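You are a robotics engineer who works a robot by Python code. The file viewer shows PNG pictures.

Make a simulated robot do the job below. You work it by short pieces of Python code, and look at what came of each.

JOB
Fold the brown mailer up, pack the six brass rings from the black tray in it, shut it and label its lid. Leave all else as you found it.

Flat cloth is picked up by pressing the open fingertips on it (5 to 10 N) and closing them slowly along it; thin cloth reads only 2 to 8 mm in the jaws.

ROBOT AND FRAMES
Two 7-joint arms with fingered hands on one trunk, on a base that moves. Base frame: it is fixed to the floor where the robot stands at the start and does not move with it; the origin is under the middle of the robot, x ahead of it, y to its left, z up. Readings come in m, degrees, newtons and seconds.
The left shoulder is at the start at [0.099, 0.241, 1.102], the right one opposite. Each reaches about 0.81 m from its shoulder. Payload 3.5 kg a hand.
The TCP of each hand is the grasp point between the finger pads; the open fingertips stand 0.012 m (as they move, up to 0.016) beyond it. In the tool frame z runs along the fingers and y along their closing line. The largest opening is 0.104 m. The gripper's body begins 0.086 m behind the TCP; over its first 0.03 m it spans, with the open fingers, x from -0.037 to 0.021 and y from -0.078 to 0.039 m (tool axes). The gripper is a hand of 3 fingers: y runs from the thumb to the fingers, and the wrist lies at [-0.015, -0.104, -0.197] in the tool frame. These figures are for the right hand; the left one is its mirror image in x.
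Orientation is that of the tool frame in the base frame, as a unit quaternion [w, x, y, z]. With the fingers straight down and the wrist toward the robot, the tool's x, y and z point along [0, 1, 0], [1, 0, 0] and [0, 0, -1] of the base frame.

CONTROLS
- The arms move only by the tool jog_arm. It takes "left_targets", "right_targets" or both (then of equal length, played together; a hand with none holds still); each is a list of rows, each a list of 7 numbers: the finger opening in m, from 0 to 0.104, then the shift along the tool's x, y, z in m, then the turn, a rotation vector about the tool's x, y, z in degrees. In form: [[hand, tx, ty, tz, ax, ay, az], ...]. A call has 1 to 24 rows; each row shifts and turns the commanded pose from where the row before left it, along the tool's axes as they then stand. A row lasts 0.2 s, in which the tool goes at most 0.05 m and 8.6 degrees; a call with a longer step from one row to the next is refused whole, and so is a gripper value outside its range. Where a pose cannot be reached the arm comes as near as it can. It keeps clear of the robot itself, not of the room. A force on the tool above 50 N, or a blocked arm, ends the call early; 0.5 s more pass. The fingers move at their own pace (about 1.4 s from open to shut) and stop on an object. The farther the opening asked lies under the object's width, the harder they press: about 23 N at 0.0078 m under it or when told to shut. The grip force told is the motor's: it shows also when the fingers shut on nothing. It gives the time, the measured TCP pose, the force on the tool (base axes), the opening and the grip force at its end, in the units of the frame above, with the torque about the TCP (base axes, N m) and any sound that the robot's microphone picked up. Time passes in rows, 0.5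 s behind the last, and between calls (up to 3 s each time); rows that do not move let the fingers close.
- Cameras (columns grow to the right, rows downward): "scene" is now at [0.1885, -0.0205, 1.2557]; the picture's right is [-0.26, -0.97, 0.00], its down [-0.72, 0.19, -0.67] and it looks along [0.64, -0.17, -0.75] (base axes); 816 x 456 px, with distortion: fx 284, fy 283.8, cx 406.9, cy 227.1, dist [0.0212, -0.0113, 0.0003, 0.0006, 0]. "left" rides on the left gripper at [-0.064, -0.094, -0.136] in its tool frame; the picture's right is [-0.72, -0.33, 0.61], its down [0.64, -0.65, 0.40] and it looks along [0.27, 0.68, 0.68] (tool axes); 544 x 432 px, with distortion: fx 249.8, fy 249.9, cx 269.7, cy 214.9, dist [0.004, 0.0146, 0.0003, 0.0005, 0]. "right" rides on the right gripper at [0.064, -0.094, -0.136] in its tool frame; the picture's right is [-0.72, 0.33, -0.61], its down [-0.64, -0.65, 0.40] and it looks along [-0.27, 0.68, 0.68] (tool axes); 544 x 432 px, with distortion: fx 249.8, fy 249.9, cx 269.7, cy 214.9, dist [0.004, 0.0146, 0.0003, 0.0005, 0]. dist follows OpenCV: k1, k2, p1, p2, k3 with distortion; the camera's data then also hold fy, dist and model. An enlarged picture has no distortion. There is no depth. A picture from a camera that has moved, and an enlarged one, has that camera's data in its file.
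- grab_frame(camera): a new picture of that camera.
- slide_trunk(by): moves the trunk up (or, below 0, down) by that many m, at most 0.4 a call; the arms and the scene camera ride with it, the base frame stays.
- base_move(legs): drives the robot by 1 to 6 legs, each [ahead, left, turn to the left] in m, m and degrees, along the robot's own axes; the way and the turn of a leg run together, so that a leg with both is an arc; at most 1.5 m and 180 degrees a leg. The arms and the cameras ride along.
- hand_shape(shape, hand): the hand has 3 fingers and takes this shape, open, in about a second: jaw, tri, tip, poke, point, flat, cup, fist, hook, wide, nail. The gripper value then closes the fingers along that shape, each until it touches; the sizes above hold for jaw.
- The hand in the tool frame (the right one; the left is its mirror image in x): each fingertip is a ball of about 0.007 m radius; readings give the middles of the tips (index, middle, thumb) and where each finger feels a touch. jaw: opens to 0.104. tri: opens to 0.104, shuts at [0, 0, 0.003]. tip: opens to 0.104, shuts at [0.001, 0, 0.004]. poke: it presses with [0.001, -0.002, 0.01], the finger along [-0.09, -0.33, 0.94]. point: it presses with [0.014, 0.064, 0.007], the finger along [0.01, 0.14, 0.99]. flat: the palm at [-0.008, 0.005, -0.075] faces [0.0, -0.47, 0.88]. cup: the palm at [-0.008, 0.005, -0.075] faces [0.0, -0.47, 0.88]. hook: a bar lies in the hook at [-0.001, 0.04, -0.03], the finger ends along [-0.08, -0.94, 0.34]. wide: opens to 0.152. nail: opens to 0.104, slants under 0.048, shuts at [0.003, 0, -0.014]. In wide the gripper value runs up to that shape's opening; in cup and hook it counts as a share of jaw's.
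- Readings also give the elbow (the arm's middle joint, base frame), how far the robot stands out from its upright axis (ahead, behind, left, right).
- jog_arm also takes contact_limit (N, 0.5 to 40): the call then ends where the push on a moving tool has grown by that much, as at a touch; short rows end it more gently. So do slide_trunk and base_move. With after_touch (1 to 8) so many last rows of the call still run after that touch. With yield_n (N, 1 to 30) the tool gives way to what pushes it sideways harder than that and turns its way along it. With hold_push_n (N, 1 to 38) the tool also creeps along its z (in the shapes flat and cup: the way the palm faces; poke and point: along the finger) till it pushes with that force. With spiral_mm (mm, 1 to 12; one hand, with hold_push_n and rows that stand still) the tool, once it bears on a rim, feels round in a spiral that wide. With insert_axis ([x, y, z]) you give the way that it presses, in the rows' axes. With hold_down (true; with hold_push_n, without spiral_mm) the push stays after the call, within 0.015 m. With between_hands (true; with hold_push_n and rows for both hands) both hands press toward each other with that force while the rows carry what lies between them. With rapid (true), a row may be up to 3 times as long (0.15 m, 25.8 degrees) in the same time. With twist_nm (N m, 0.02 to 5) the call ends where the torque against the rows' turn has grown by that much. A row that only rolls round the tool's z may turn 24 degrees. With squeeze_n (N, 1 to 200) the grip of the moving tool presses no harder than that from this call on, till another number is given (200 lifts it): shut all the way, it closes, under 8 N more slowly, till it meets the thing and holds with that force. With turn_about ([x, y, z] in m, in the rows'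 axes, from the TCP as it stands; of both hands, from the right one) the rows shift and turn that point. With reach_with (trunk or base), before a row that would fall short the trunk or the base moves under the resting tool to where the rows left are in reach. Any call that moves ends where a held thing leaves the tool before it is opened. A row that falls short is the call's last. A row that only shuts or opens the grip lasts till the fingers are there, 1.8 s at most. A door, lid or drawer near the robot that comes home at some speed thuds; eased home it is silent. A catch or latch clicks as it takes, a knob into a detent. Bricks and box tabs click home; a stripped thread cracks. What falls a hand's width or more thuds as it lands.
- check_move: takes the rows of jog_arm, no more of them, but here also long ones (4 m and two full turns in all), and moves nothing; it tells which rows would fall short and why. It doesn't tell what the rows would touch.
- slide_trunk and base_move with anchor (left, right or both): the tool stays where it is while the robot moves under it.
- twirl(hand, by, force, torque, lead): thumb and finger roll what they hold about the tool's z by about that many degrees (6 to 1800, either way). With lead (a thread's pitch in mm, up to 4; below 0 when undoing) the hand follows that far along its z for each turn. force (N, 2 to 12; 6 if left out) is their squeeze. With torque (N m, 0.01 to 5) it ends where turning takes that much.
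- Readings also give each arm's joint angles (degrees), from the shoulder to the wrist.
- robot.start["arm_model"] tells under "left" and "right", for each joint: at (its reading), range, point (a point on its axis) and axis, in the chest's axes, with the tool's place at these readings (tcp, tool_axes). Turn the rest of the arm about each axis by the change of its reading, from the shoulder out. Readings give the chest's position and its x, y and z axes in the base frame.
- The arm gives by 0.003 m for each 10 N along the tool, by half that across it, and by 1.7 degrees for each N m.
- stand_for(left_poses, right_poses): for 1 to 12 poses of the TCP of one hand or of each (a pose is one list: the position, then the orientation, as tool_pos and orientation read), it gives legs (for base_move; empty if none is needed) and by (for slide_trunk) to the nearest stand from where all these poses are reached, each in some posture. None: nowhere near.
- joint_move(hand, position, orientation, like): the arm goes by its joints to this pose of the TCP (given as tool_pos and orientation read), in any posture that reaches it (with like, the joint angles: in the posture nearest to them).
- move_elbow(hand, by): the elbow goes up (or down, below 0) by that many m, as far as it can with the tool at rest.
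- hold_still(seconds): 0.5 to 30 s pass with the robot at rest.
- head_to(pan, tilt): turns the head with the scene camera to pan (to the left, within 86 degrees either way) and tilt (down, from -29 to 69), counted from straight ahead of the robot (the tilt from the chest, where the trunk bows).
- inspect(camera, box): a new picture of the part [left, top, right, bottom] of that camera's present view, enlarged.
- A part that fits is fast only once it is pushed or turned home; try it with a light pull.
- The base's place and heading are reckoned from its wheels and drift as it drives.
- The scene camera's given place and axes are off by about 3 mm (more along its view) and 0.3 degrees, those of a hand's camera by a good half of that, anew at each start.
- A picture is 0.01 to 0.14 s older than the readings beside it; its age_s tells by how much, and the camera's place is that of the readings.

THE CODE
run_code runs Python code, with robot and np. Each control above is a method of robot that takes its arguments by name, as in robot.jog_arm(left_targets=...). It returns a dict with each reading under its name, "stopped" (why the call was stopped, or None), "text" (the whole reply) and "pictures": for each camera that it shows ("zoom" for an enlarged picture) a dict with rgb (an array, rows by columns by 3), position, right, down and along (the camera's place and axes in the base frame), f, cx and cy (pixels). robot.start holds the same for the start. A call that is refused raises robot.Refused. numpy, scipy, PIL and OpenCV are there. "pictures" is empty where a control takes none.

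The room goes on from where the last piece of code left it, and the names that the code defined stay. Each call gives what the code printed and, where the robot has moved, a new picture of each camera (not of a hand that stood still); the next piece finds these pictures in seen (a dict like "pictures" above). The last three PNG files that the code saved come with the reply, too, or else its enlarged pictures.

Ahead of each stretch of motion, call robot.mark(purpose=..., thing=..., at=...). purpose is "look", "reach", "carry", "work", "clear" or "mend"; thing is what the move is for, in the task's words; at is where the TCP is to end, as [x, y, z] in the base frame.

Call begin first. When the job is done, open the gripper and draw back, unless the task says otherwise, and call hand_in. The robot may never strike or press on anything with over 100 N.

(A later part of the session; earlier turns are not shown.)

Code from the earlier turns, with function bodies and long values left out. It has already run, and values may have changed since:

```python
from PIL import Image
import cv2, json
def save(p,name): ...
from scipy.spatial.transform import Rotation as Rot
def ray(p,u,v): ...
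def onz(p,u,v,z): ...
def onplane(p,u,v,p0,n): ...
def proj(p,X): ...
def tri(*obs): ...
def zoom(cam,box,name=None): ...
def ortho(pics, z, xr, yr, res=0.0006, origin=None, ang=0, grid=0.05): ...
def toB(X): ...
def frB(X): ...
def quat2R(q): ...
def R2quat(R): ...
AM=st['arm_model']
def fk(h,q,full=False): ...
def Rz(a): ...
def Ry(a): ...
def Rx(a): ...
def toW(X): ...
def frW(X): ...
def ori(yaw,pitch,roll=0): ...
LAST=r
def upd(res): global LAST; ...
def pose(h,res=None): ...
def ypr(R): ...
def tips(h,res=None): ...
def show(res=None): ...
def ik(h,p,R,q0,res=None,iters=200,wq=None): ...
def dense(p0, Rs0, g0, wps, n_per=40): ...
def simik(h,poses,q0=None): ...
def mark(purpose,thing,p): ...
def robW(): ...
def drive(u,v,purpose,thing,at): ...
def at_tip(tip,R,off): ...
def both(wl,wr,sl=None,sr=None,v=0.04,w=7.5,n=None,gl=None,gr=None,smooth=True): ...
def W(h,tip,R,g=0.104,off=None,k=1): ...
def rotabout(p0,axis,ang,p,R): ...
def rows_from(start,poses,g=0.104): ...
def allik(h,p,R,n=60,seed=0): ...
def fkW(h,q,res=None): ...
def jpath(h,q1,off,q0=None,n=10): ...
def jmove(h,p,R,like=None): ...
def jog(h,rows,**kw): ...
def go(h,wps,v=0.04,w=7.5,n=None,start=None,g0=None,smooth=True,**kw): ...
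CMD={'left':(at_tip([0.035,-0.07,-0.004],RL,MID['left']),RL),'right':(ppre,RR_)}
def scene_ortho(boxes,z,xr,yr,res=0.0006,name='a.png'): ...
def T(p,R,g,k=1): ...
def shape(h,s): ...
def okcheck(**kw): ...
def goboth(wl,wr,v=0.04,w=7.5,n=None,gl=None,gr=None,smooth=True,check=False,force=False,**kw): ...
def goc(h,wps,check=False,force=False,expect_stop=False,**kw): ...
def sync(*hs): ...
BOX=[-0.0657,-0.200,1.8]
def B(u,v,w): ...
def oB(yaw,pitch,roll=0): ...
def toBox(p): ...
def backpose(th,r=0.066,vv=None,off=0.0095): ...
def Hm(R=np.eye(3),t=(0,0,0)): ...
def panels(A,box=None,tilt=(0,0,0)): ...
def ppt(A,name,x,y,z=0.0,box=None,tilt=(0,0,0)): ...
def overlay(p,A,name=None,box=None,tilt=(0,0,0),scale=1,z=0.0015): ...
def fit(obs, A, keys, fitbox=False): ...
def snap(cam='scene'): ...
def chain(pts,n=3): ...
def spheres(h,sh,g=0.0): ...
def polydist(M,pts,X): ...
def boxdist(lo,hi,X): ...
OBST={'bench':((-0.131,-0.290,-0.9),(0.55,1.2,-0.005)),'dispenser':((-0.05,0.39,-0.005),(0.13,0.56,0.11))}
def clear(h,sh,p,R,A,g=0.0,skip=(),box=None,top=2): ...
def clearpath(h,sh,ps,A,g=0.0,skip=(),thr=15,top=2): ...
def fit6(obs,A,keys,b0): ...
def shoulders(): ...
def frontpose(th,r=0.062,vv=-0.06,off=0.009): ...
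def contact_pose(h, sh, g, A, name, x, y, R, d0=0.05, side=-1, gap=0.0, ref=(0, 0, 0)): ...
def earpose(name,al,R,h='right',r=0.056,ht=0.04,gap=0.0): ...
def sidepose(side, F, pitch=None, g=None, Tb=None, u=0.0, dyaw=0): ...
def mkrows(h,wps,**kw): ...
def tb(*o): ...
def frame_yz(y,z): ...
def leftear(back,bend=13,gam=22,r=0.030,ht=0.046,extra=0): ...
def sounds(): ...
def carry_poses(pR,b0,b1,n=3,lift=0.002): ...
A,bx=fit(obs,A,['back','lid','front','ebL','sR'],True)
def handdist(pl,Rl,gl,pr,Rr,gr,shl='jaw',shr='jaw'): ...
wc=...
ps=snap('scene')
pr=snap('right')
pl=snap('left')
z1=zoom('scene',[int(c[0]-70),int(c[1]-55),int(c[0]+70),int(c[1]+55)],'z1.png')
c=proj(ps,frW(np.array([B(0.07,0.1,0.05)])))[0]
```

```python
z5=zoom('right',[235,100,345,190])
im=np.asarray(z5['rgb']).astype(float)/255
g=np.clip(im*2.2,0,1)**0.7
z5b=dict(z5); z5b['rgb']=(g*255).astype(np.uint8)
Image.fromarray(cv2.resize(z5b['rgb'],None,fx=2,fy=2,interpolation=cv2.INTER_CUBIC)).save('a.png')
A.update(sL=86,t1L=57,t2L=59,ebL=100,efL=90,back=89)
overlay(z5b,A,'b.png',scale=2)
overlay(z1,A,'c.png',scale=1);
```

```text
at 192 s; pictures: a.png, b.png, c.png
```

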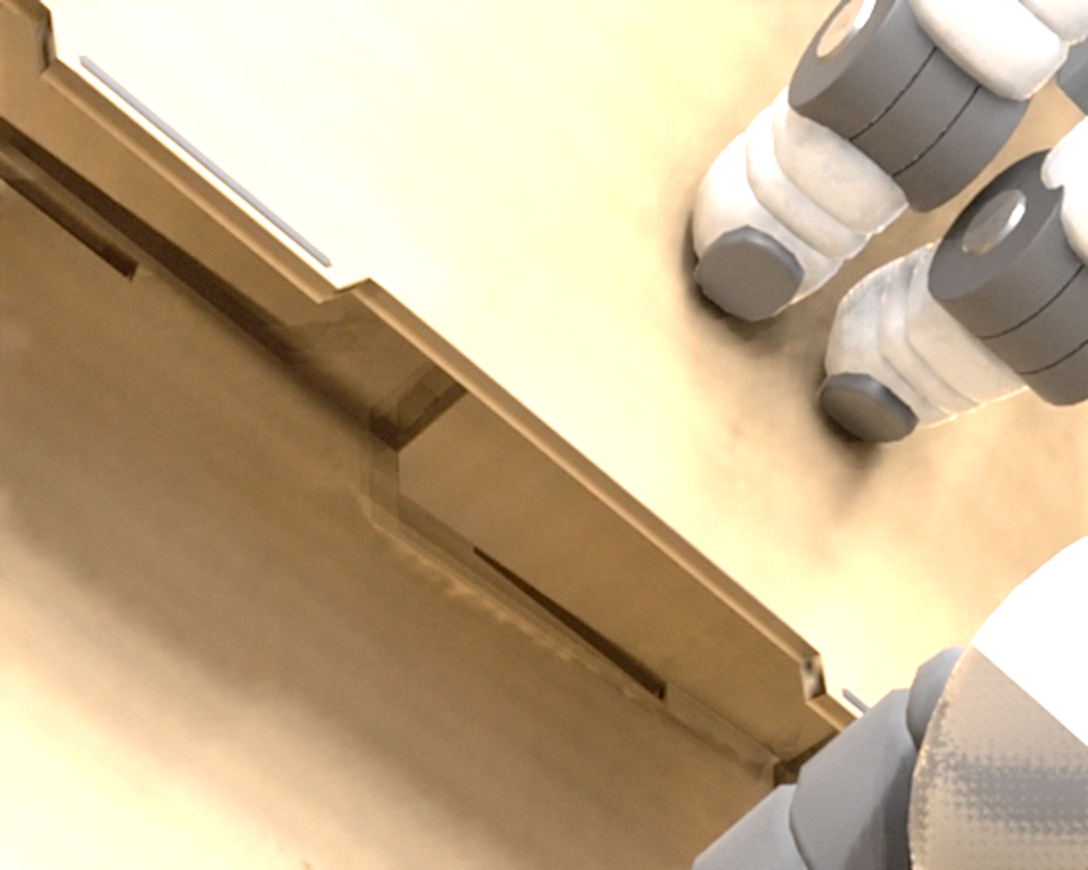

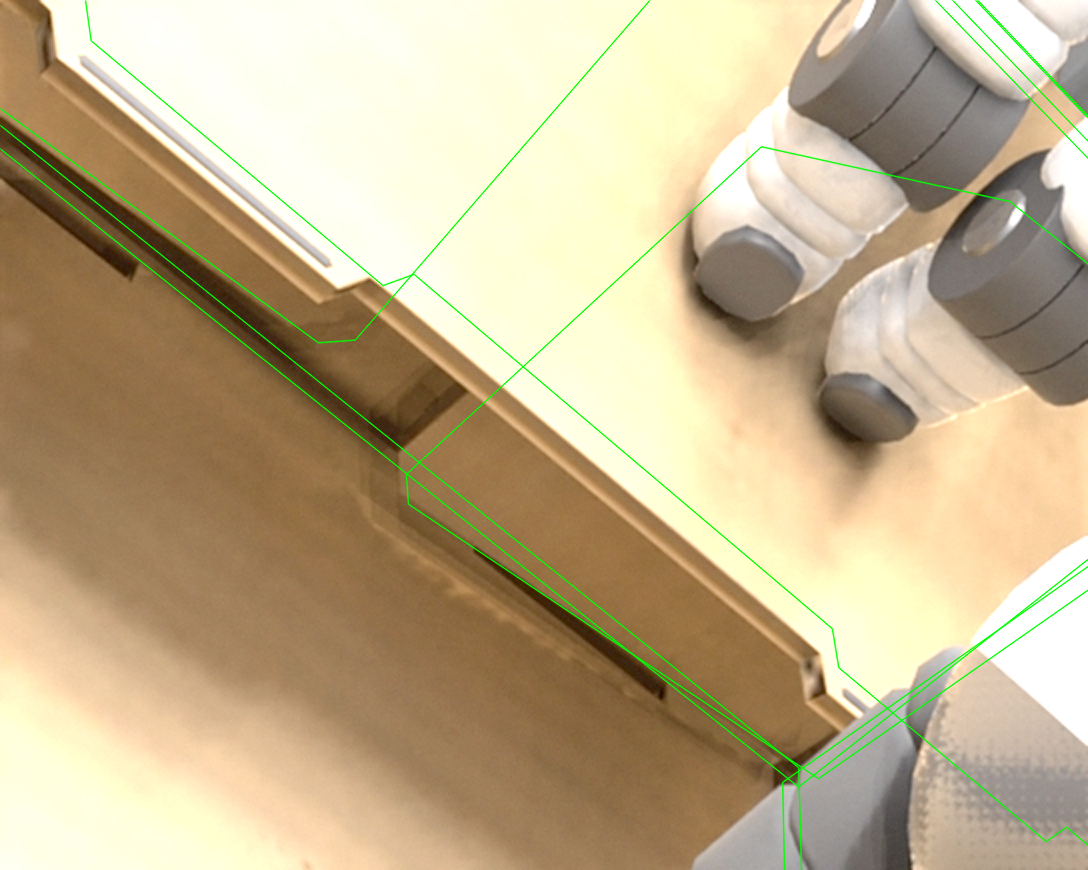

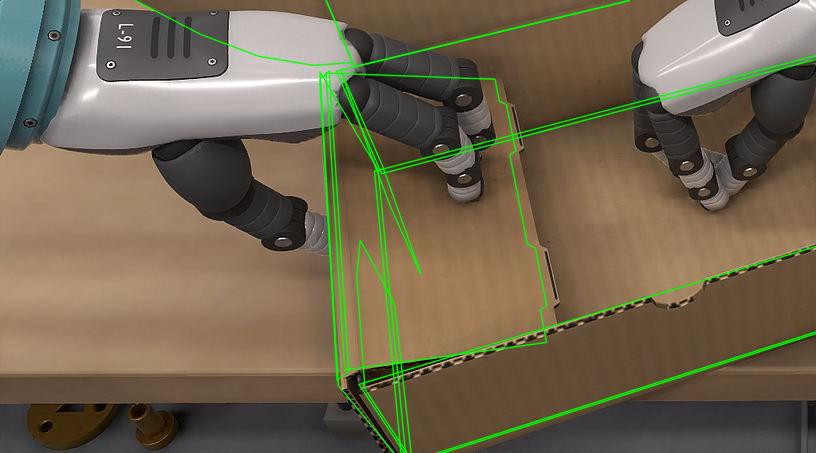

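```python
def earlook(name='a.png',box=(225,85,345,190),gain=2.2):
    z=zoom('right',box); im=np.asarray(z['rgb']).astype(float)/255
    z=dict(z); z['rgb']=(np.clip(im*gain,0,1)**0.7*255).astype(np.uint8)
    Image.fromarray(cv2.resize(z['rgb'],None,fx=1.6,fy=1.6,interpolation=cv2.INTER_CUBIC)).save(name); return z
def ltips():
    t=np.array([toBox(p) for p in tips('left')]); F=t[:2].mean(0); 
    print('F u,s,w',round(F[0],4),round(F[1]-0.1225,4),round(F[2],4),' T',round(t[2,0],4),round(t[2,1]-0.1225,4),round(t[2,2],4))
ltips()
w1=sidepose('L',(-0.039,0.0705),Tb=(0.0225,0.050),u=0.005)
print(w1[2], ypr(w1[1]))
mark('mend','left side wall of the mailer',w1[0])
res=goc('left',[w1],n=4,g0=0.0513,contact_limit=15,expect_stop=True)
show(); ltips(); earlook();
```

```text
F u,s,w 0.0078 -0.0518 0.0683  T 0.0058 0.0109 0.0501
0.050326692033451775 [-71.2     18.4349   0.    ]
t 193.0 stopped None []
left p [-0.0874  0.0132  0.0624] ypr [-71.2  18.4  -0.2] F [ 0.9 -0.6  1.1] w 0.0517 0.0 jaw q [21.1, 43.2, -9.6, 114.3, 87.8, -73.5, -42.2]
   tips [[-0.0826, -0.0192, 0.0688], [-0.0663, -0.0159, 0.0692], [-0.097, 0.0411, 0.0499]] [('left_touch', [[-0.0057, 0.03, 0.0083], [0.0119, 0.0338, 0.0125], None])]
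right p [-0.0382 -0.1319  0.0086] ypr [96.4  5.   0.1] F [-1.1 -7.6 26.6] w 0.0 23.0 jaw q [91.4, 14.2, -108.1, 75.3, -52.8, 39.8, 122.9]
   tips [[-0.0432, -0.1294, 0.0052], [-0.0278, -0.1294, 0.006], [-0.0372, -0.1338, 0.0076]] [('right_touch', [None, None, [0.0011, -0.0025, 0.006]])]
F u,s,w 0.0085 -0.0419 0.07  T 0.0061 0.0208 0.0509
at 193 s; pictures: scene, left, a.png
```

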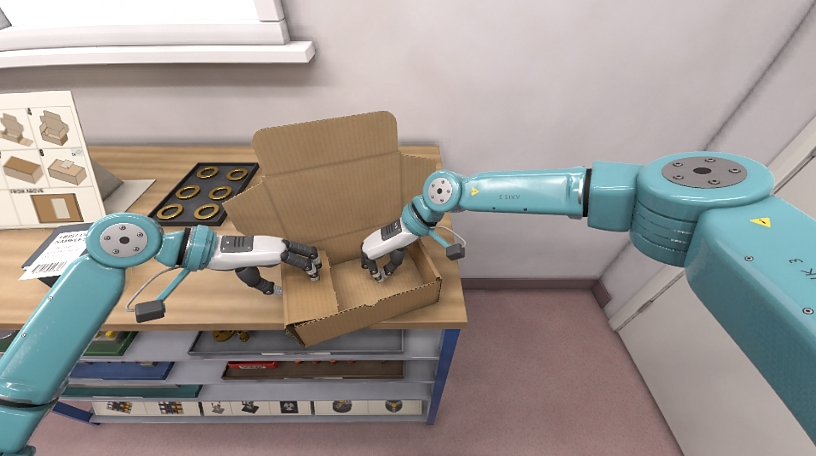

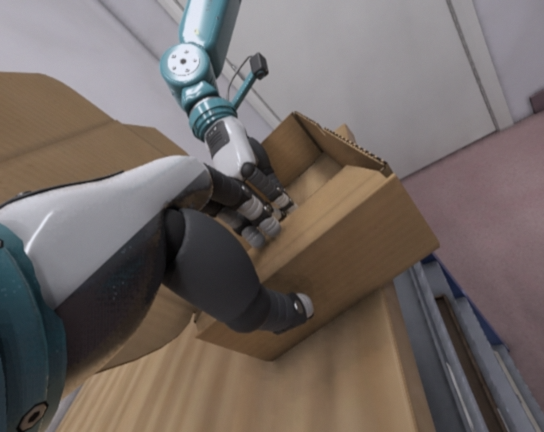

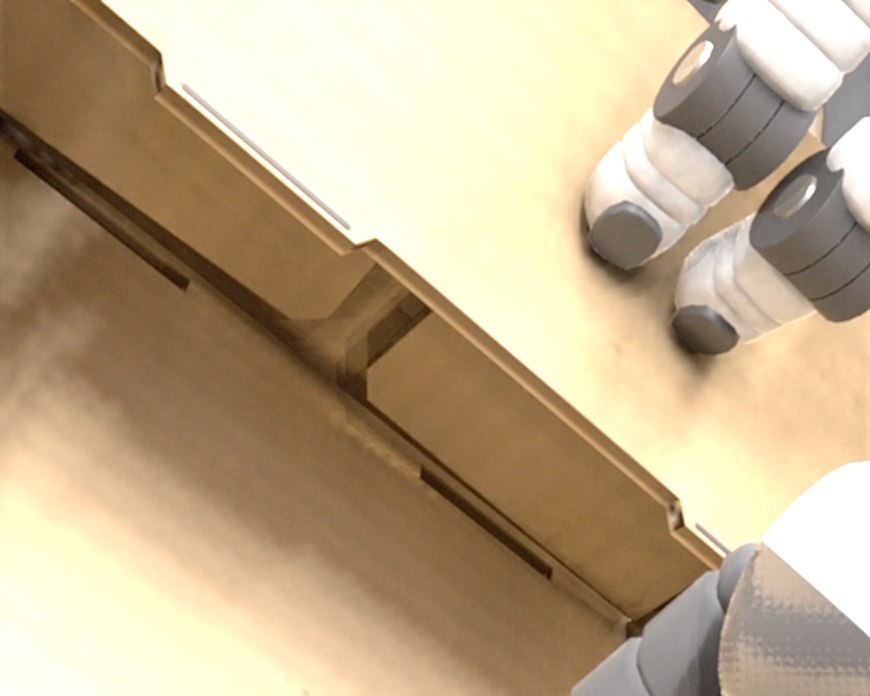

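```python
z=earlook()
A.update(sL=81,t1L=55,t2L=63,ebL=92,back=88)
overlay(z,A,'b.png',scale=1.6)
ps=snap('scene'); c=proj(ps,frW(np.array([B(0,0.1,0.05)])))[0]
z1=zoom('scene',[int(c[0]-70),int(c[1]-55),int(c[0]+70),int(c[1]+55)])
overlay(z1,A,'c.png');
```

```text
at 193 s; pictures: a.png, b.png, c.png
```

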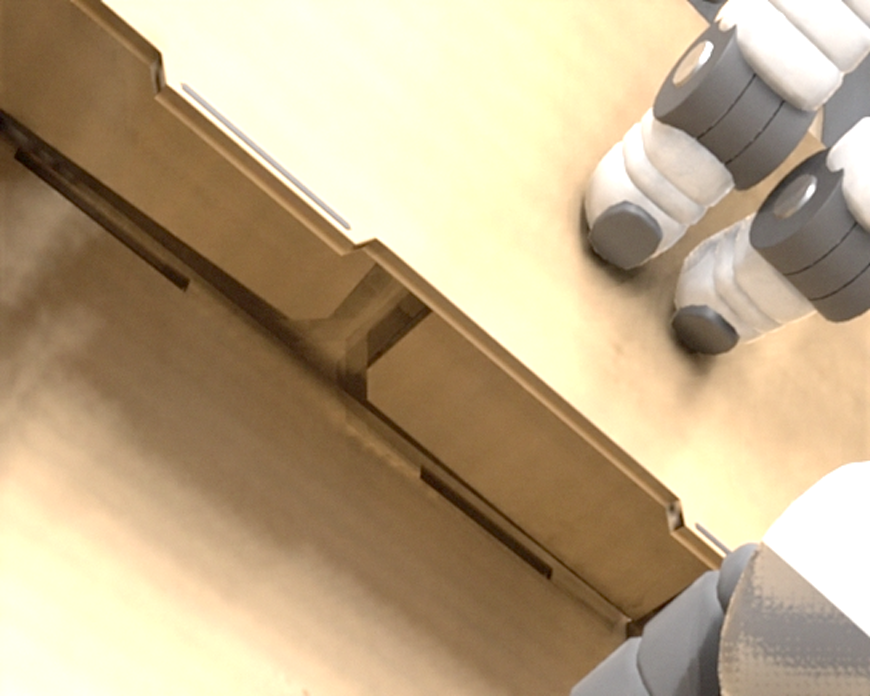

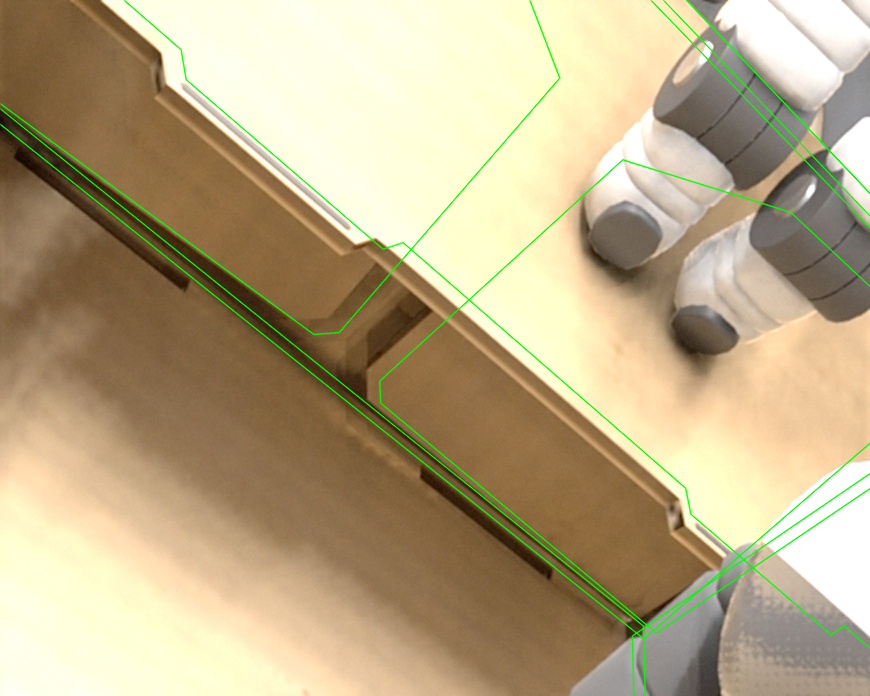

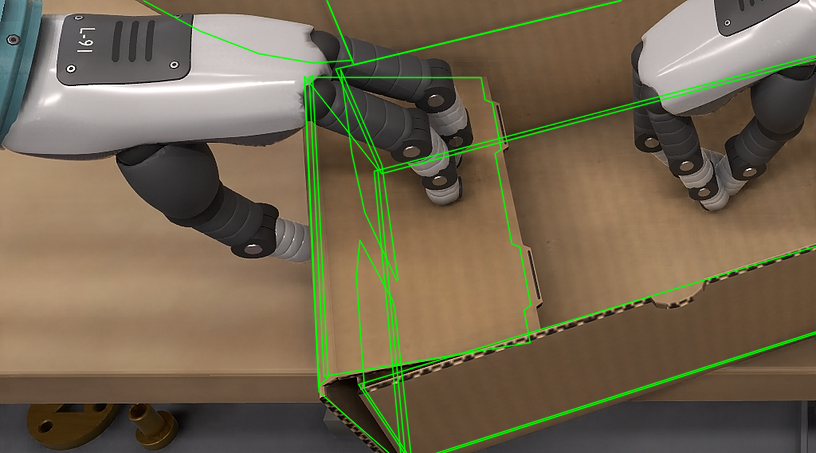

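```python
wd=[sidepose('L',F,Tb=Tb,u=0.005) for F,Tb in [((-0.040,0.063),(0.0185,0.047)),((-0.041,0.054),(0.0140,0.043)),((-0.038,0.046),(0.0115,0.037)),((-0.029,0.040),(0.0103,0.033))]]
print([ (round(w[2],4),round(ypr(w[1])[1],1)) for w in wd])
mark('work','left side wall of the mailer',wd[-1][0])
res=goc('left',wd,n=9,g0=0.0513,contact_limit=20,expect_stop=True)
show(); ltips(); earlook();
```

```text
[(0.0461, np.float64(15.3)), (0.0416, np.float64(11.3)), (0.0358, np.float64(10.3)), (0.0254, np.float64(10.1))]
t 195.4 stopped None []
left p [-0.0894  0.0129  0.0364] ypr [-71.   10.   -0.3] F [0.2 1.  2. ] w 0.0322 11.8 jaw q [24.7, 43.2, -16.2, 114.2, 80.3, -76.1, -37.6]
   tips [[-0.0874, -0.0102, 0.0364], [-0.071, -0.0062, 0.0379], [-0.095, 0.0297, 0.0314]] [('left_touch', [[-0.0063, 0.0169, 0.0045], None, [0.0, -0.0122, 0.0027]])]
right p [-0.0382 -0.1318  0.0086] ypr [96.3  5.   0.2] F [-1.  -7.4 26.9] w 0.0 22.5 jaw q [91.4, 14.2, -108.1, 75.3, -52.8, 39.8, 122.9]
   tips [[-0.0432, -0.1293, 0.0052], [-0.0278, -0.1293, 0.006], [-0.0373, -0.1337, 0.0076]] [('right_touch', [None, None, [0.0011, -0.002, 0.0068]])]
F u,s,w 0.007 -0.0316 0.0382  T 0.0043 0.0094 0.0324
at 196 s; pictures: scene, left, a.png
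```

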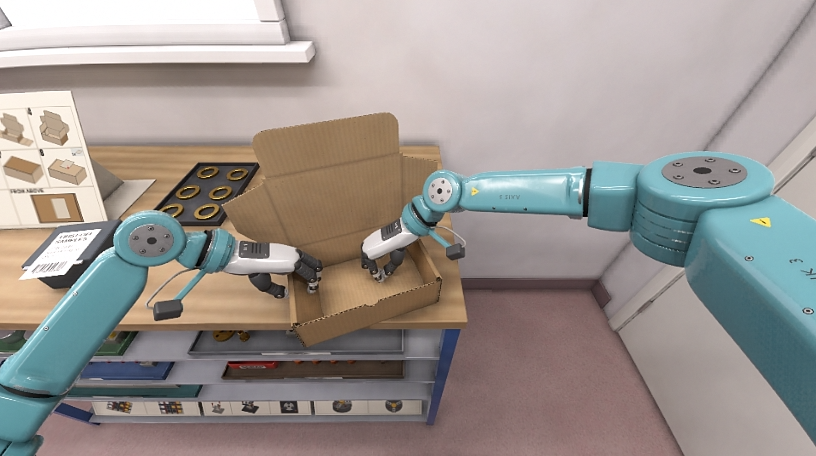

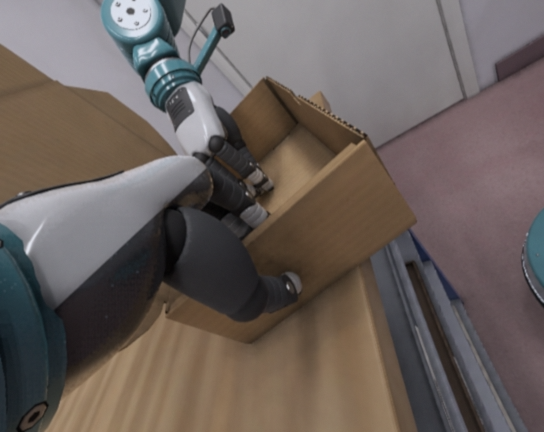

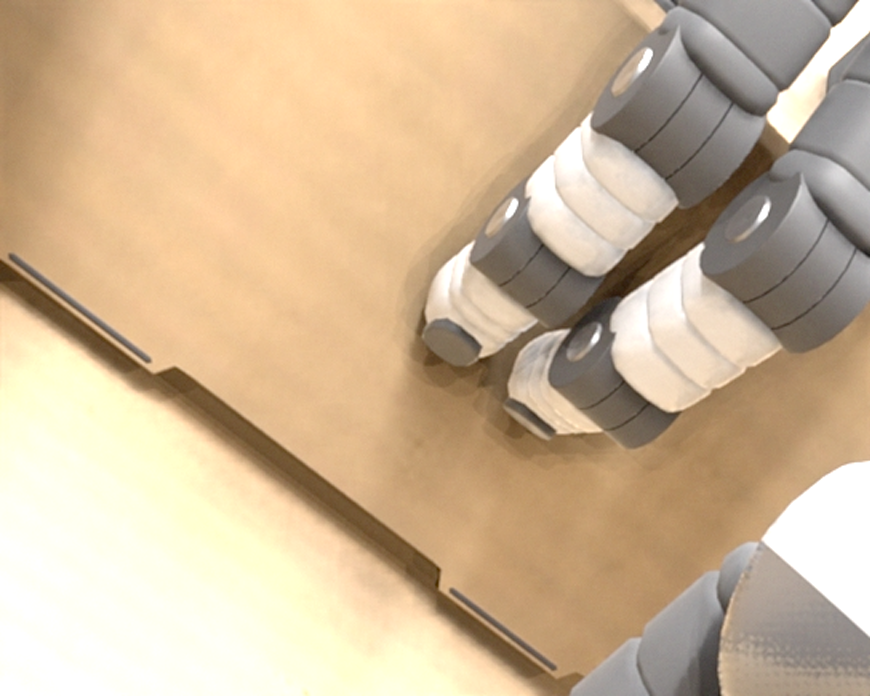

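```python
e1=sidepose('L',(-0.021,0.036),Tb=(0.0098,0.031),u=0.005)
e2=sidepose('L',(-0.0150,0.034),Tb=(0.0088,0.031),u=0.005); e2=(e2[0],e2[1],0.0,1)
mark('work','left side wall of the mailer',e2[0])
res=goc('left',[e1,e2,e2],n=7,g0=0.0254,expect_stop=True)
show(); ltips(); earlook(box=(190,30,370,190),gain=1.6);print(res['text'][-600:])
```

```text
t 197.6 stopped None []
left p [-0.0901  0.0163  0.0365] ypr [-71.5   7.7  -0.3] F [-1.1 -2.2  8.7] w 0.0206 23.0 jaw q [26.3, 43.7, -17.5, 114.1, 79.4, -77.8, -36.4]
   tips [[-0.091, -0.0019, 0.035], [-0.0732, 0.0023, 0.037], [-0.0943, 0.0286, 0.0322]] [('left_touch', [[-0.0054, 0.013, 0.004], [0.0119, 0.0133, 0.0032], [0.0, -0.0084, 0.0019]])]
right p [-0.0382 -0.1318  0.0086] ypr [96.2  5.2 -0. ] F [-0.4 -6.2 25.8] w 0.0 23.0 jaw q [91.3, 14.2, -108.1, 75.3, -52.8, 39.7, 122.8]
   tips [[-0.0432, -0.1293, 0.0052], [-0.0278, -0.1293, 0.006], [-0.0373, -0.1337, 0.0076]] [('right_touch', [None, None, [0.0007, -0.0022, 0.0065]])]
F u,s,w 0.0069 -0.0227 0.037  T 0.0046 0.0081 0.0332
ertips: [[0.0047, 0.0027, 0.0037], [-0.0106, 0.0011, 0.0027], [-0.0007, -0.0021, 0.0008]]
right_touch: [-, -, [0.0007, -0.0022, 0.0065]]
right_joint angles: [91.3, 14.2, -108.1, 75.3, -52.8, 39.7, 122.8]
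right_elbow: [0.4527, -0.7965, 1.1943]
left joints allow a turn about the tool's z of: [170.0, -110.0]
trunk travel left (down, up): [-0.325, 0.429]
robot x, y, heading: [0.1389, -0.4627, -8.1]
stands out: [0.558, 0.24, 0.518, 0.362]
chest position: [0.1766, -0.4679, 1.2312]
chest axes: [[0.9844, -0.1402, -0.1061], [0.1411, 0.99, 0.0011], [0.1049, -0.0161, 0.9944]]
head pan, tilt: [-0.1, 45.0]
at 198 s; pictures: scene, left, a.png
```

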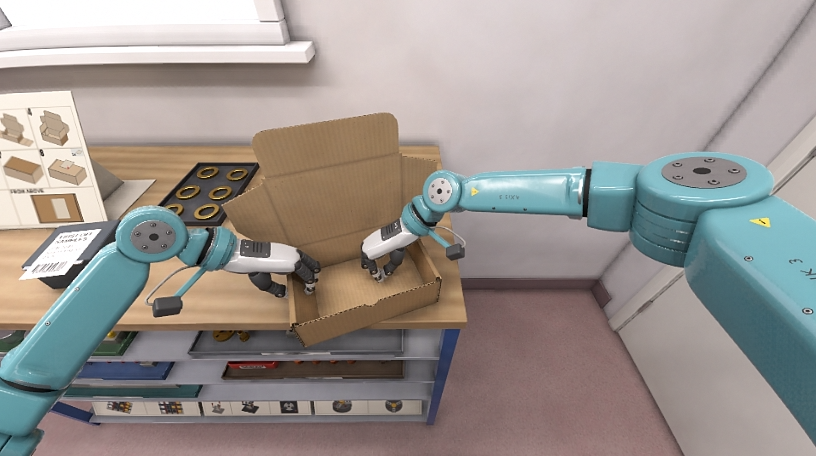

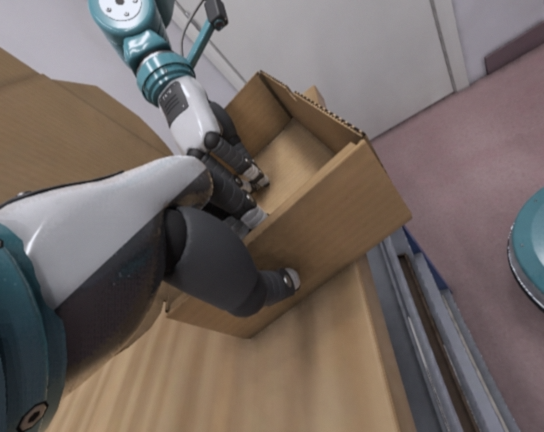

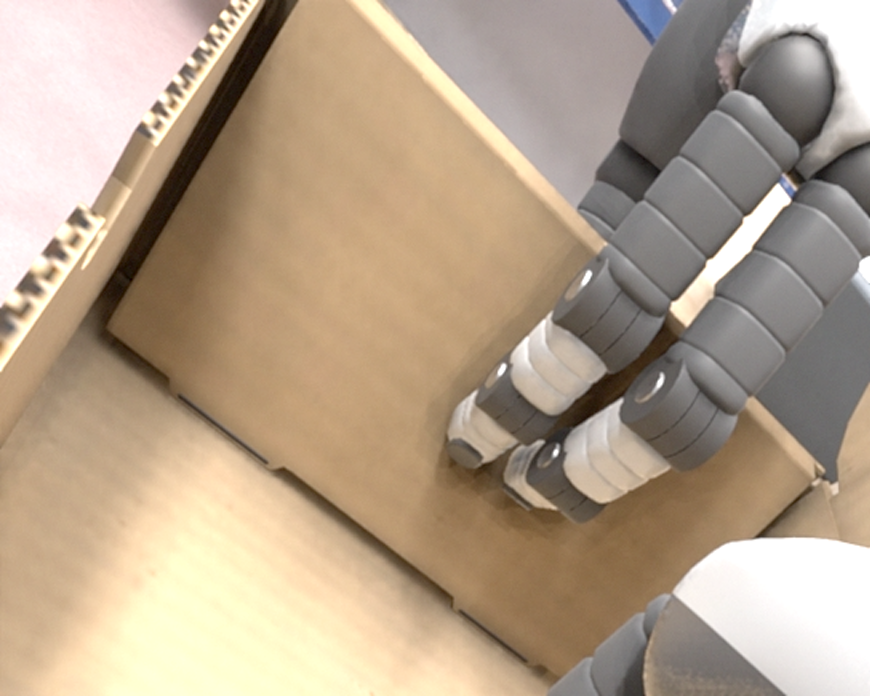

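```python
R=oB(-90,15); p=B(0.005,0.1225-0.0028,0.0405)
mark('work','left side wall of the mailer',p)
res=goc('left',[T(p,R,0.0)],n=4,g0=0.0,expect_stop=True)
show(); ltips(); earlook(box=(190,30,370,190),gain=1.6);
```

```text
t 198.7 stopped None []
left p [-0.0893  0.0176  0.0374] ypr [-71.   14.5  -0.2] F [-2.7 -2.9  0.1] w 0.0201 22.9 jaw q [20.4, 43.9, -12.3, 113.6, 84.4, -72.9, -42.4]
   tips [[-0.0889, -0.0019, 0.0381], [-0.0736, 0.0037, 0.039], [-0.0926, 0.0287, 0.0332]] [('left_touch', [[-0.0053, 0.0143, 0.0039], [0.0113, 0.0133, 0.0036], [-0.0005, -0.0078, 0.0034]])]
right p [-0.0382 -0.1317  0.0086] ypr [96.3  5.2  0.1] F [-1.4 -6.2 25.8] w 0.0 23.4 jaw q [91.4, 14.2, -108.1, 75.3, -52.8, 39.8, 122.8]
   tips [[-0.0432, -0.1292, 0.0052], [-0.0278, -0.1292, 0.006], [-0.0373, -0.1336, 0.0076]] [('right_touch', [None, None, [0.001, -0.0022, 0.0052]])]
F u,s,w 0.0079 -0.0223 0.0396  T 0.0062 0.0076 0.0342
at 199 s; pictures: scene, left, a.png
```

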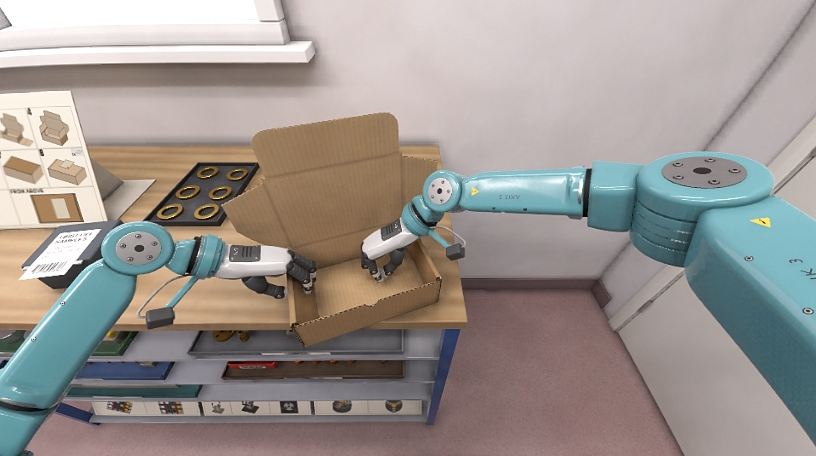

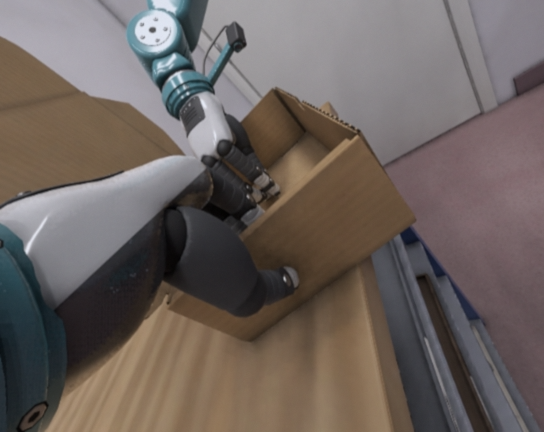

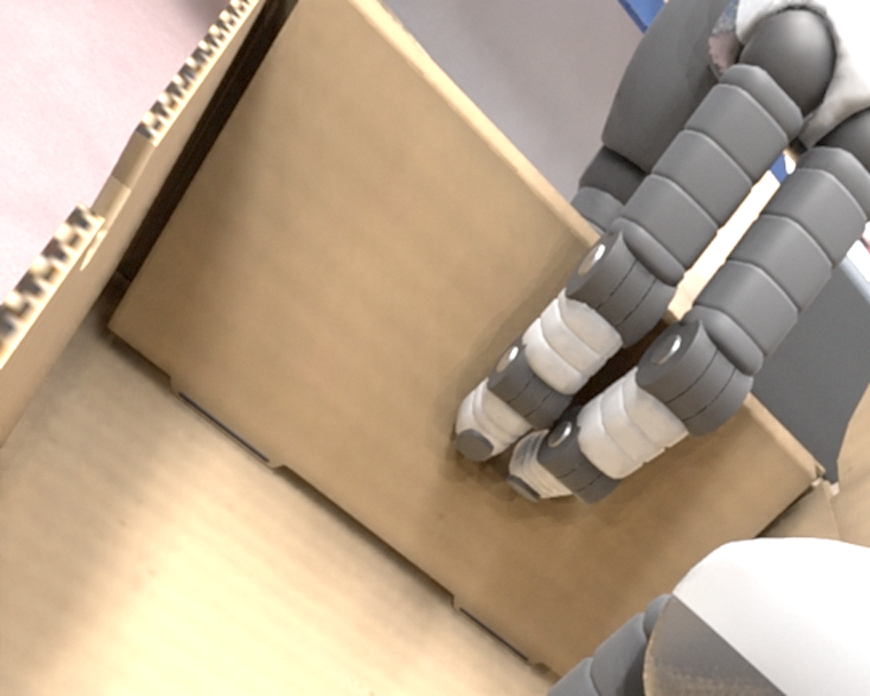

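```python
f1=sidepose('L',(-0.028,0.036),Tb=(0.0105,0.033),u=0.002)
f2=sidepose('L',(-0.032,0.018),Tb=(0.0105,0.0225),u=0.0)
f3=T(B(0.0,0.1225-0.0035,0.0245),oB(-90,-6),0.0)
print(f1[2],f2[2],ypr(f2[1]),toBox(f2[0]))
goc('left',[f1,f2,f3],n=7,g0=0.02,check=True);
```

```text
0.024116706229299255 0.02823757129271621 [-71.2     -6.0441   0.    ] [0.     0.1111 0.0237]
7 rows True
at 199 s; pictures: scene
```

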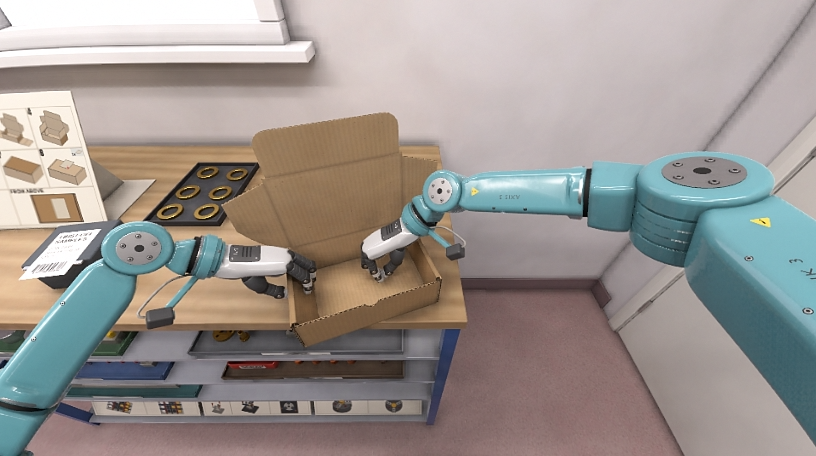

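```python
mark('work','left side wall of the mailer',f3[0])
f1=(f1[0],f1[1],0.0283,1)
res=goc('left',[f1,f2],n=6,g0=0.0283,expect_stop=True,contact_limit=15)
show(); ltips()
if not res['stopped']:
    res=goc('left',[f3],n=5,g0=0.02,expect_stop=True)
    show(); ltips()
earlook(box=(190,30,370,190),gain=1.6);
```

```text
t 200.5 stopped None []
left p [-0.091   0.0112  0.0206] ypr [-71.   -6.1  -0.3] F [-0.9  0.6  3.2] w 0.0295 4.4 jaw q [35.8, 40.6, -28.9, 113.8, 68.8, -87.3, -26.8]
   tips [[-0.0903, -0.0103, 0.0158], [-0.0738, -0.0049, 0.0152], [-0.0974, 0.03, 0.0214]] [('left_touch', [[-0.0064, 0.0159, 0.0052], [0.0109, 0.0153, 0.0057], [0.0003, -0.0136, 0.0015]])]
right p [-0.0382 -0.1317  0.0086] ypr [96.3  5.2  0.1] F [-0.7 -7.5 26.3] w 0.0 23.1 jaw q [91.4, 14.2, -108.1, 75.3, -52.8, 39.8, 122.8]
   tips [[-0.0432, -0.1292, 0.0052], [-0.0278, -0.1292, 0.006], [-0.0373, -0.1336, 0.0076]] [('right_touch', [None, None, [0.0007, -0.0029, 0.0058]])]
F u,s,w 0.0045 -0.0301 0.0165  T 0.002 0.0104 0.0224
t 202.0 stopped None []
left p [-0.0943  0.0174  0.0213] ypr [-71.   -6.1  -0.3] F [-0.7  4.1  0. ] w 0.0193 22.6 jaw q [34.9, 41.8, -28.0, 114.3, 69.5, -86.9, -27.4]
   tips [[-0.0961, 0.0019, 0.0158], [-0.0791, 0.0074, 0.0166], [-0.0977, 0.0279, 0.022]] [('left_touch', [[-0.0059, 0.011, 0.0035], [0.0115, 0.011, 0.0043], [-0.0006, -0.0061, 0.0017]])]
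right p [-0.0381 -0.1317  0.0086] ypr [96.2  5.2  0.1] F [-1.6 -7.6 28. ] w 0.0 22.7 jaw q [91.4, 14.2, -108.1, 75.3, -52.8, 39.8, 122.9]
   tips [[-0.0431, -0.1292, 0.0052], [-0.0277, -0.1292, 0.006], [-0.0372, -0.1336, 0.0076]] [('right_touch', [None, None, [0.0011, -0.002, 0.0058]])]
F u,s,w 0.0031 -0.0167 0.0172  T 0.0011 0.0086 0.023
at 202 s; pictures: scene, left, a.png
```

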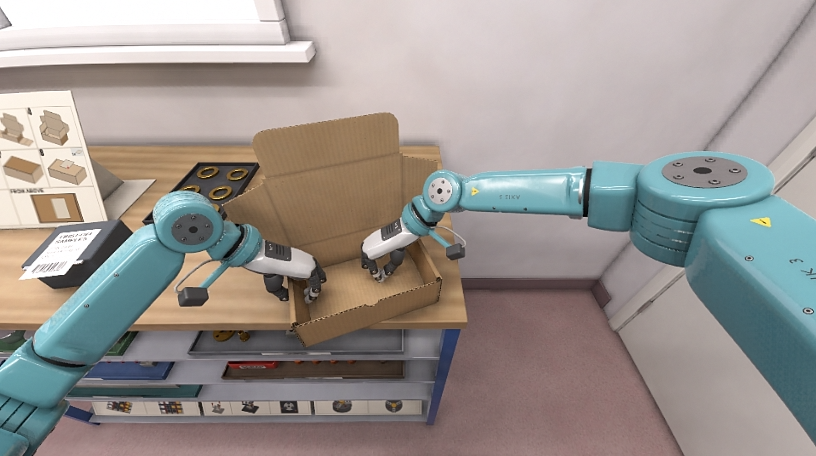

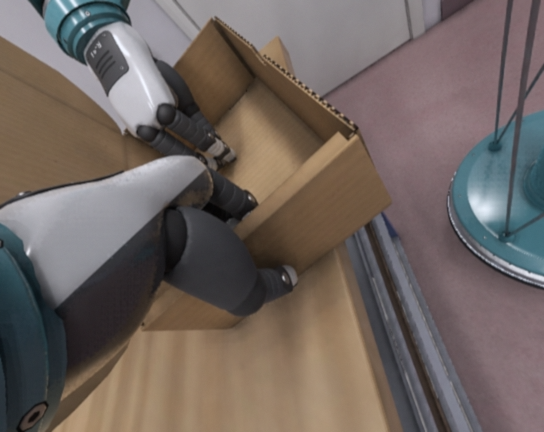

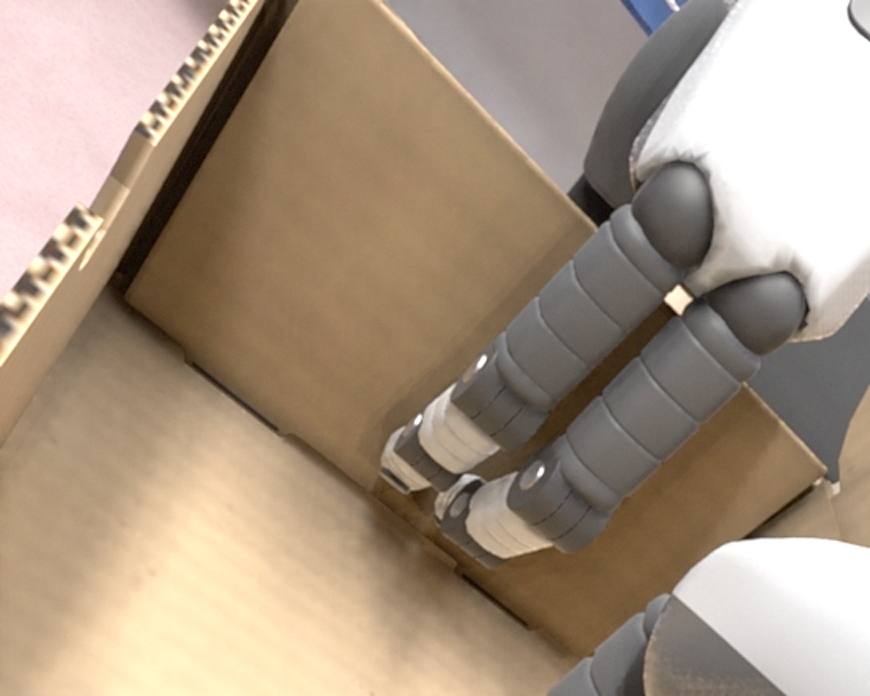

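```python
A.update(sL=90,t1L=75,t2L=105,ebL=90,efL=90,back=89,front=89)
b0=list(BOX); b1=[-0.02,-0.02,0.0]
pL0=(B(0.001,0.1225-0.0033,0.0235),oB(-90,-6))
cp=carry_poses(pL0,b0,b1,n=3,lift=0.002)
# roll the left hand back to upright on the way
wl=[T(p,R@Rot.from_euler('x',0,degrees=True).as_matrix(),0.0) for p,R in cp]
_B=list(BOX); BOX[:]=b1
wl[-1]=T(B(0.001,0.1225-0.0033,0.0235),oB(-90,2),0.0)
Rp=oB(90,12,0)
for roll in (0,-4,4):
    Rp=oB(90,12,roll); tipm=np.array([-0.002,0.001,0.0035])
    pp=B(-0.055,0.118,0.084)-Rp@tipm
    print(roll,Rp[:,2].round(2),handdist(wl[-1][0],wl[-1][1],0.012,pp,Rp,0.0),clear('right','jaw',pp,Rp,A,0.0,top=5))
    q,e,el=ik('right',pp,Rp,LAST['right_joint angles']); print(q.round(0),e)
q,e,el=ik('left',wl[-1][0],wl[-1][1],LAST['left_joint angles']); print(q.round(0),e)
print(clear('left','jaw',wl[-1][0],wl[-1][1],A,0.012,top=6))
BOX[:]=_B
print(AM['left']['range'],AM['right']['range'],OBST)
```

```text
0 [ 0.    0.21 -0.98] (16, 'palm', 'mid') [(-1, 't1L', 'thumb'), (-1, 't2L', 'thumb'), (0, 'sL', 'mid'), (4, 'efL', 'idx'), (12, 'front', 'idx')]
[  96.  -19. -107.   52.  -52.   33.  143.] 1.960666756671173e-05
-4 [ 0.07  0.21 -0.98] (20, 'palm', 'mid') [(-1, 'sL', 'idx'), (-1, 't1L', 'idx'), (-1, 't2L', 'thumb'), (4, 'efL', 'idx'), (11, 'front', 'idx')]
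[  99.  -19. -110.   57.  -55.   28.  146.] 1.264463859278416e-05
4 [-0.07  0.21 -0.98] (12, 'palm', 'mid') [(-1, 'sL', 'mid'), (-1, 't1L', 'mid'), (-1, 't2L', 'thumb'), (4, 'efL', 'mid'), (12, 'front', 'idx')]
[  94.  -21. -104.   47.  -49.   38.  140.] 4.405664323695151e-05
[ 48.  40. -26.  79.  87. -94. -71.] 4.813303458969067e-06
[(2, 'sL', 'thumb'), (2, 't2L', 'mid'), (5, 'ebL', 'mid'), (5, 'efL', 'idx'), (13, 'base', 'mid'), (13, 't1L', 'thumb')]
[[-66.0, 170.0], [-23.0, 147.0], [-147.0, 147.0], [2.0, 144.0], [-164.0, 164.0], [-115.0, 115.0], [-172.0, 172.0]] [[-66.0, 170.0], [-23.0, 147.0], [-147.0, 147.0], [2.0, 144.0], [-164.0, 164.0], [-115.0, 115.0], [-172.0, 172.0]] {'bench': ((-0.131, -0.29, -0.9), (0.55, 1.2, -0.005)), 'dispenser': ((-0.05, 0.39, -0.005), (0.13, 0.56, 0.11))}
at 202 s; pictures: none, as the robot has not moved
```

```python
sync('right'); pr0,Rr0=CMD['right']
up=pr0+[0,0,0.115]
mark('clear','base of the mailer',up)
res=goc('right',[T(up,Rr0,0.0)],n=3,g0=0.0); sync('right'); show()
print(toBox(CMD['left'][0]))
cp=carry_poses(CMD['left'],b0,b1,n=3,lift=0.001)
wl=[T(p,R,0.0) for p,R in cp]
wl[-1]=T(wl[-1][0]-[0,0,0.002],wl[-1][1],0.0)
BOX[:]=b1
Rp=oB(90,12,-2); pp=B(-0.057,0.118,0.105)-Rp@tipm
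print(handdist(wl[-1][0],wl[-1][1],0.012,pp-[0,0,0.02],Rp,0.0))
wr=[T(np.array([-0.07,-0.04,0.135]),oB(93,9,-1),0.0),T(pp,Rp,0.0)]
pa,pb=goboth(wl,wr,n=9,gl=0.0,gr=0.0,check=True)
print([handdist(a[0],a[1],0.012,b[0],b[1],0.0)[0] for a,b in zip(pa,pb)])
```

```text
t 203.6 stopped None []
left p [-0.0904  0.0163  0.0222] ypr [-71.3  -6.1  -0.3] F [-0.2  0.1 -0.8] w 0.0118 23.4 jaw q [35.1, 41.7, -28.1, 114.4, 69.6, -87.1, -27.2]
   tips [[-0.0907, 0.0039, 0.018], [-0.0764, 0.008, 0.0169], [-0.0906, 0.0221, 0.0218]] [('left_touch', [[-0.0043, 0.0083, 0.0038], [0.0107, 0.0088, 0.0031], [0.0007, -0.0024, 0.0005]])]
right p [-0.0389 -0.1325  0.1095] ypr [96.6  4.8  0.3] F [0.9 0.3 0.2] w 0.0 22.8 jaw q [103.3, 16.8, -105.6, 81.9, -49.8, 45.5, 130.7]
   tips [[-0.0439, -0.1301, 0.1061], [-0.0285, -0.13, 0.1068], [-0.038, -0.1344, 0.1085]] []
[0.     0.119  0.0245]
(17, 'palm', 'mid')
9 rows True
[60, 48, 34, 20, 7, -1, 3, 9, 17]
at 204 s; pictures: scene, right, left
```

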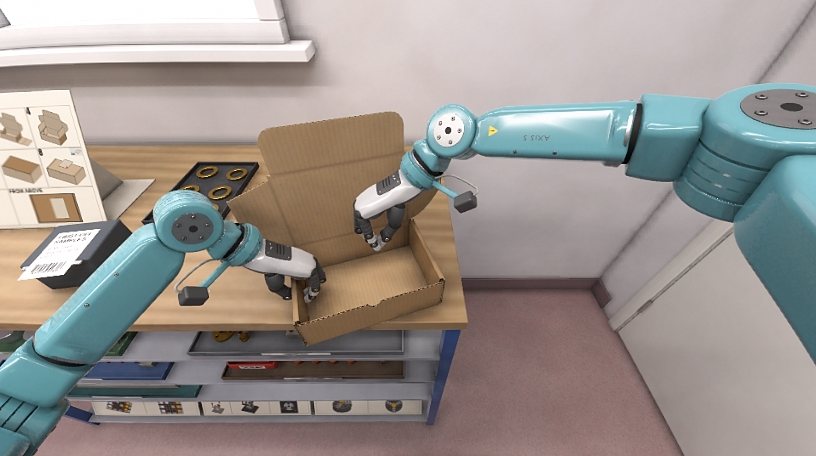

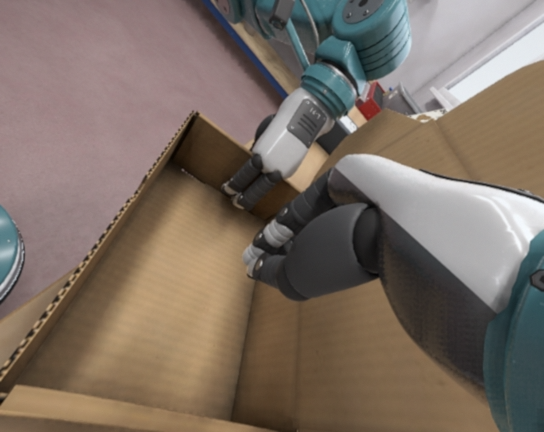

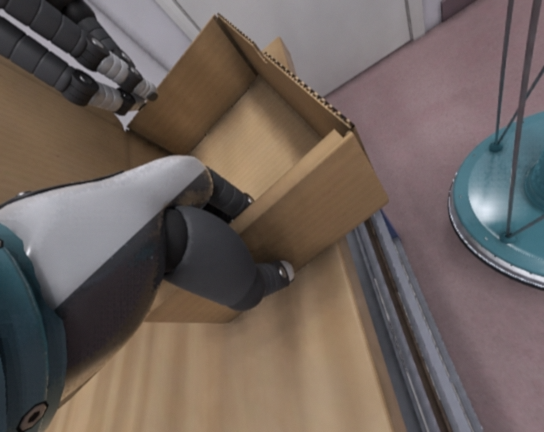

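```python
wr=[T(np.array([-0.095,-0.06,0.13]),oB(94,8,-1),0.0,1.5),T(np.array([-0.095,0.04,0.125]),oB(91,11,-2),0.0),T(pp,Rp,0.0)]
pa,pb=goboth(wl,wr,n=10,gl=0.0,gr=0.0,check=True)
d=[handdist(a[0],a[1],0.012,b[0],b[1],0.0)[0] for a,b in zip(pa,pb)]; print(d)
if min(d)>=12:
    mark('carry','mailer',wl[-1][0])
    res=goboth(wl,wr,n=10,gl=0.0,gr=0.0); show()
    ps=snap('scene'); c=proj(ps,frW(np.array([B(0,0.0,0.05)])))[0]
    z1=zoom('scene',[int(c[0]-105),int(c[1]-75),int(c[0]+105),int(c[1]+60)])
    overlay(z1,A,'c.png');
```

```text
10 rows True
[68, 62, 57, 51, 43, 30, 20, 21, 20, 17]
t 206.2 stopped None []
left p [-0.0182  0.0988  0.0204] ypr [-90.   -5.6  -0.4] F [-1.8 -1.5  4.4] w 0.0115 22.9 jaw q [49.5, 39.8, -29.9, 81.5, 80.9, -95.2, -66.8]
   tips [[-0.0256, 0.0865, 0.016], [-0.0075, 0.0865, 0.0152], [-0.0183, 0.1068, 0.0196]] [('left_touch', [[-0.0072, 0.0078, 0.0044], [0.011, 0.0086, 0.0029], [0.0005, -0.0025, 0.0002]])]
right p [-0.0801  0.0968  0.106 ] ypr [90.1 12.  -2.2] F [-0.  -0.5 -0.1] w 0.0 23.4 jaw q [93.4, -17.0, -96.7, 57.2, -71.0, 36.9, 153.2]
   tips [[-0.0847, 0.1002, 0.1028], [-0.0694, 0.0985, 0.104], [-0.0793, 0.0949, 0.1048]] []
at 206 s; pictures: scene, right, left, c.png
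```

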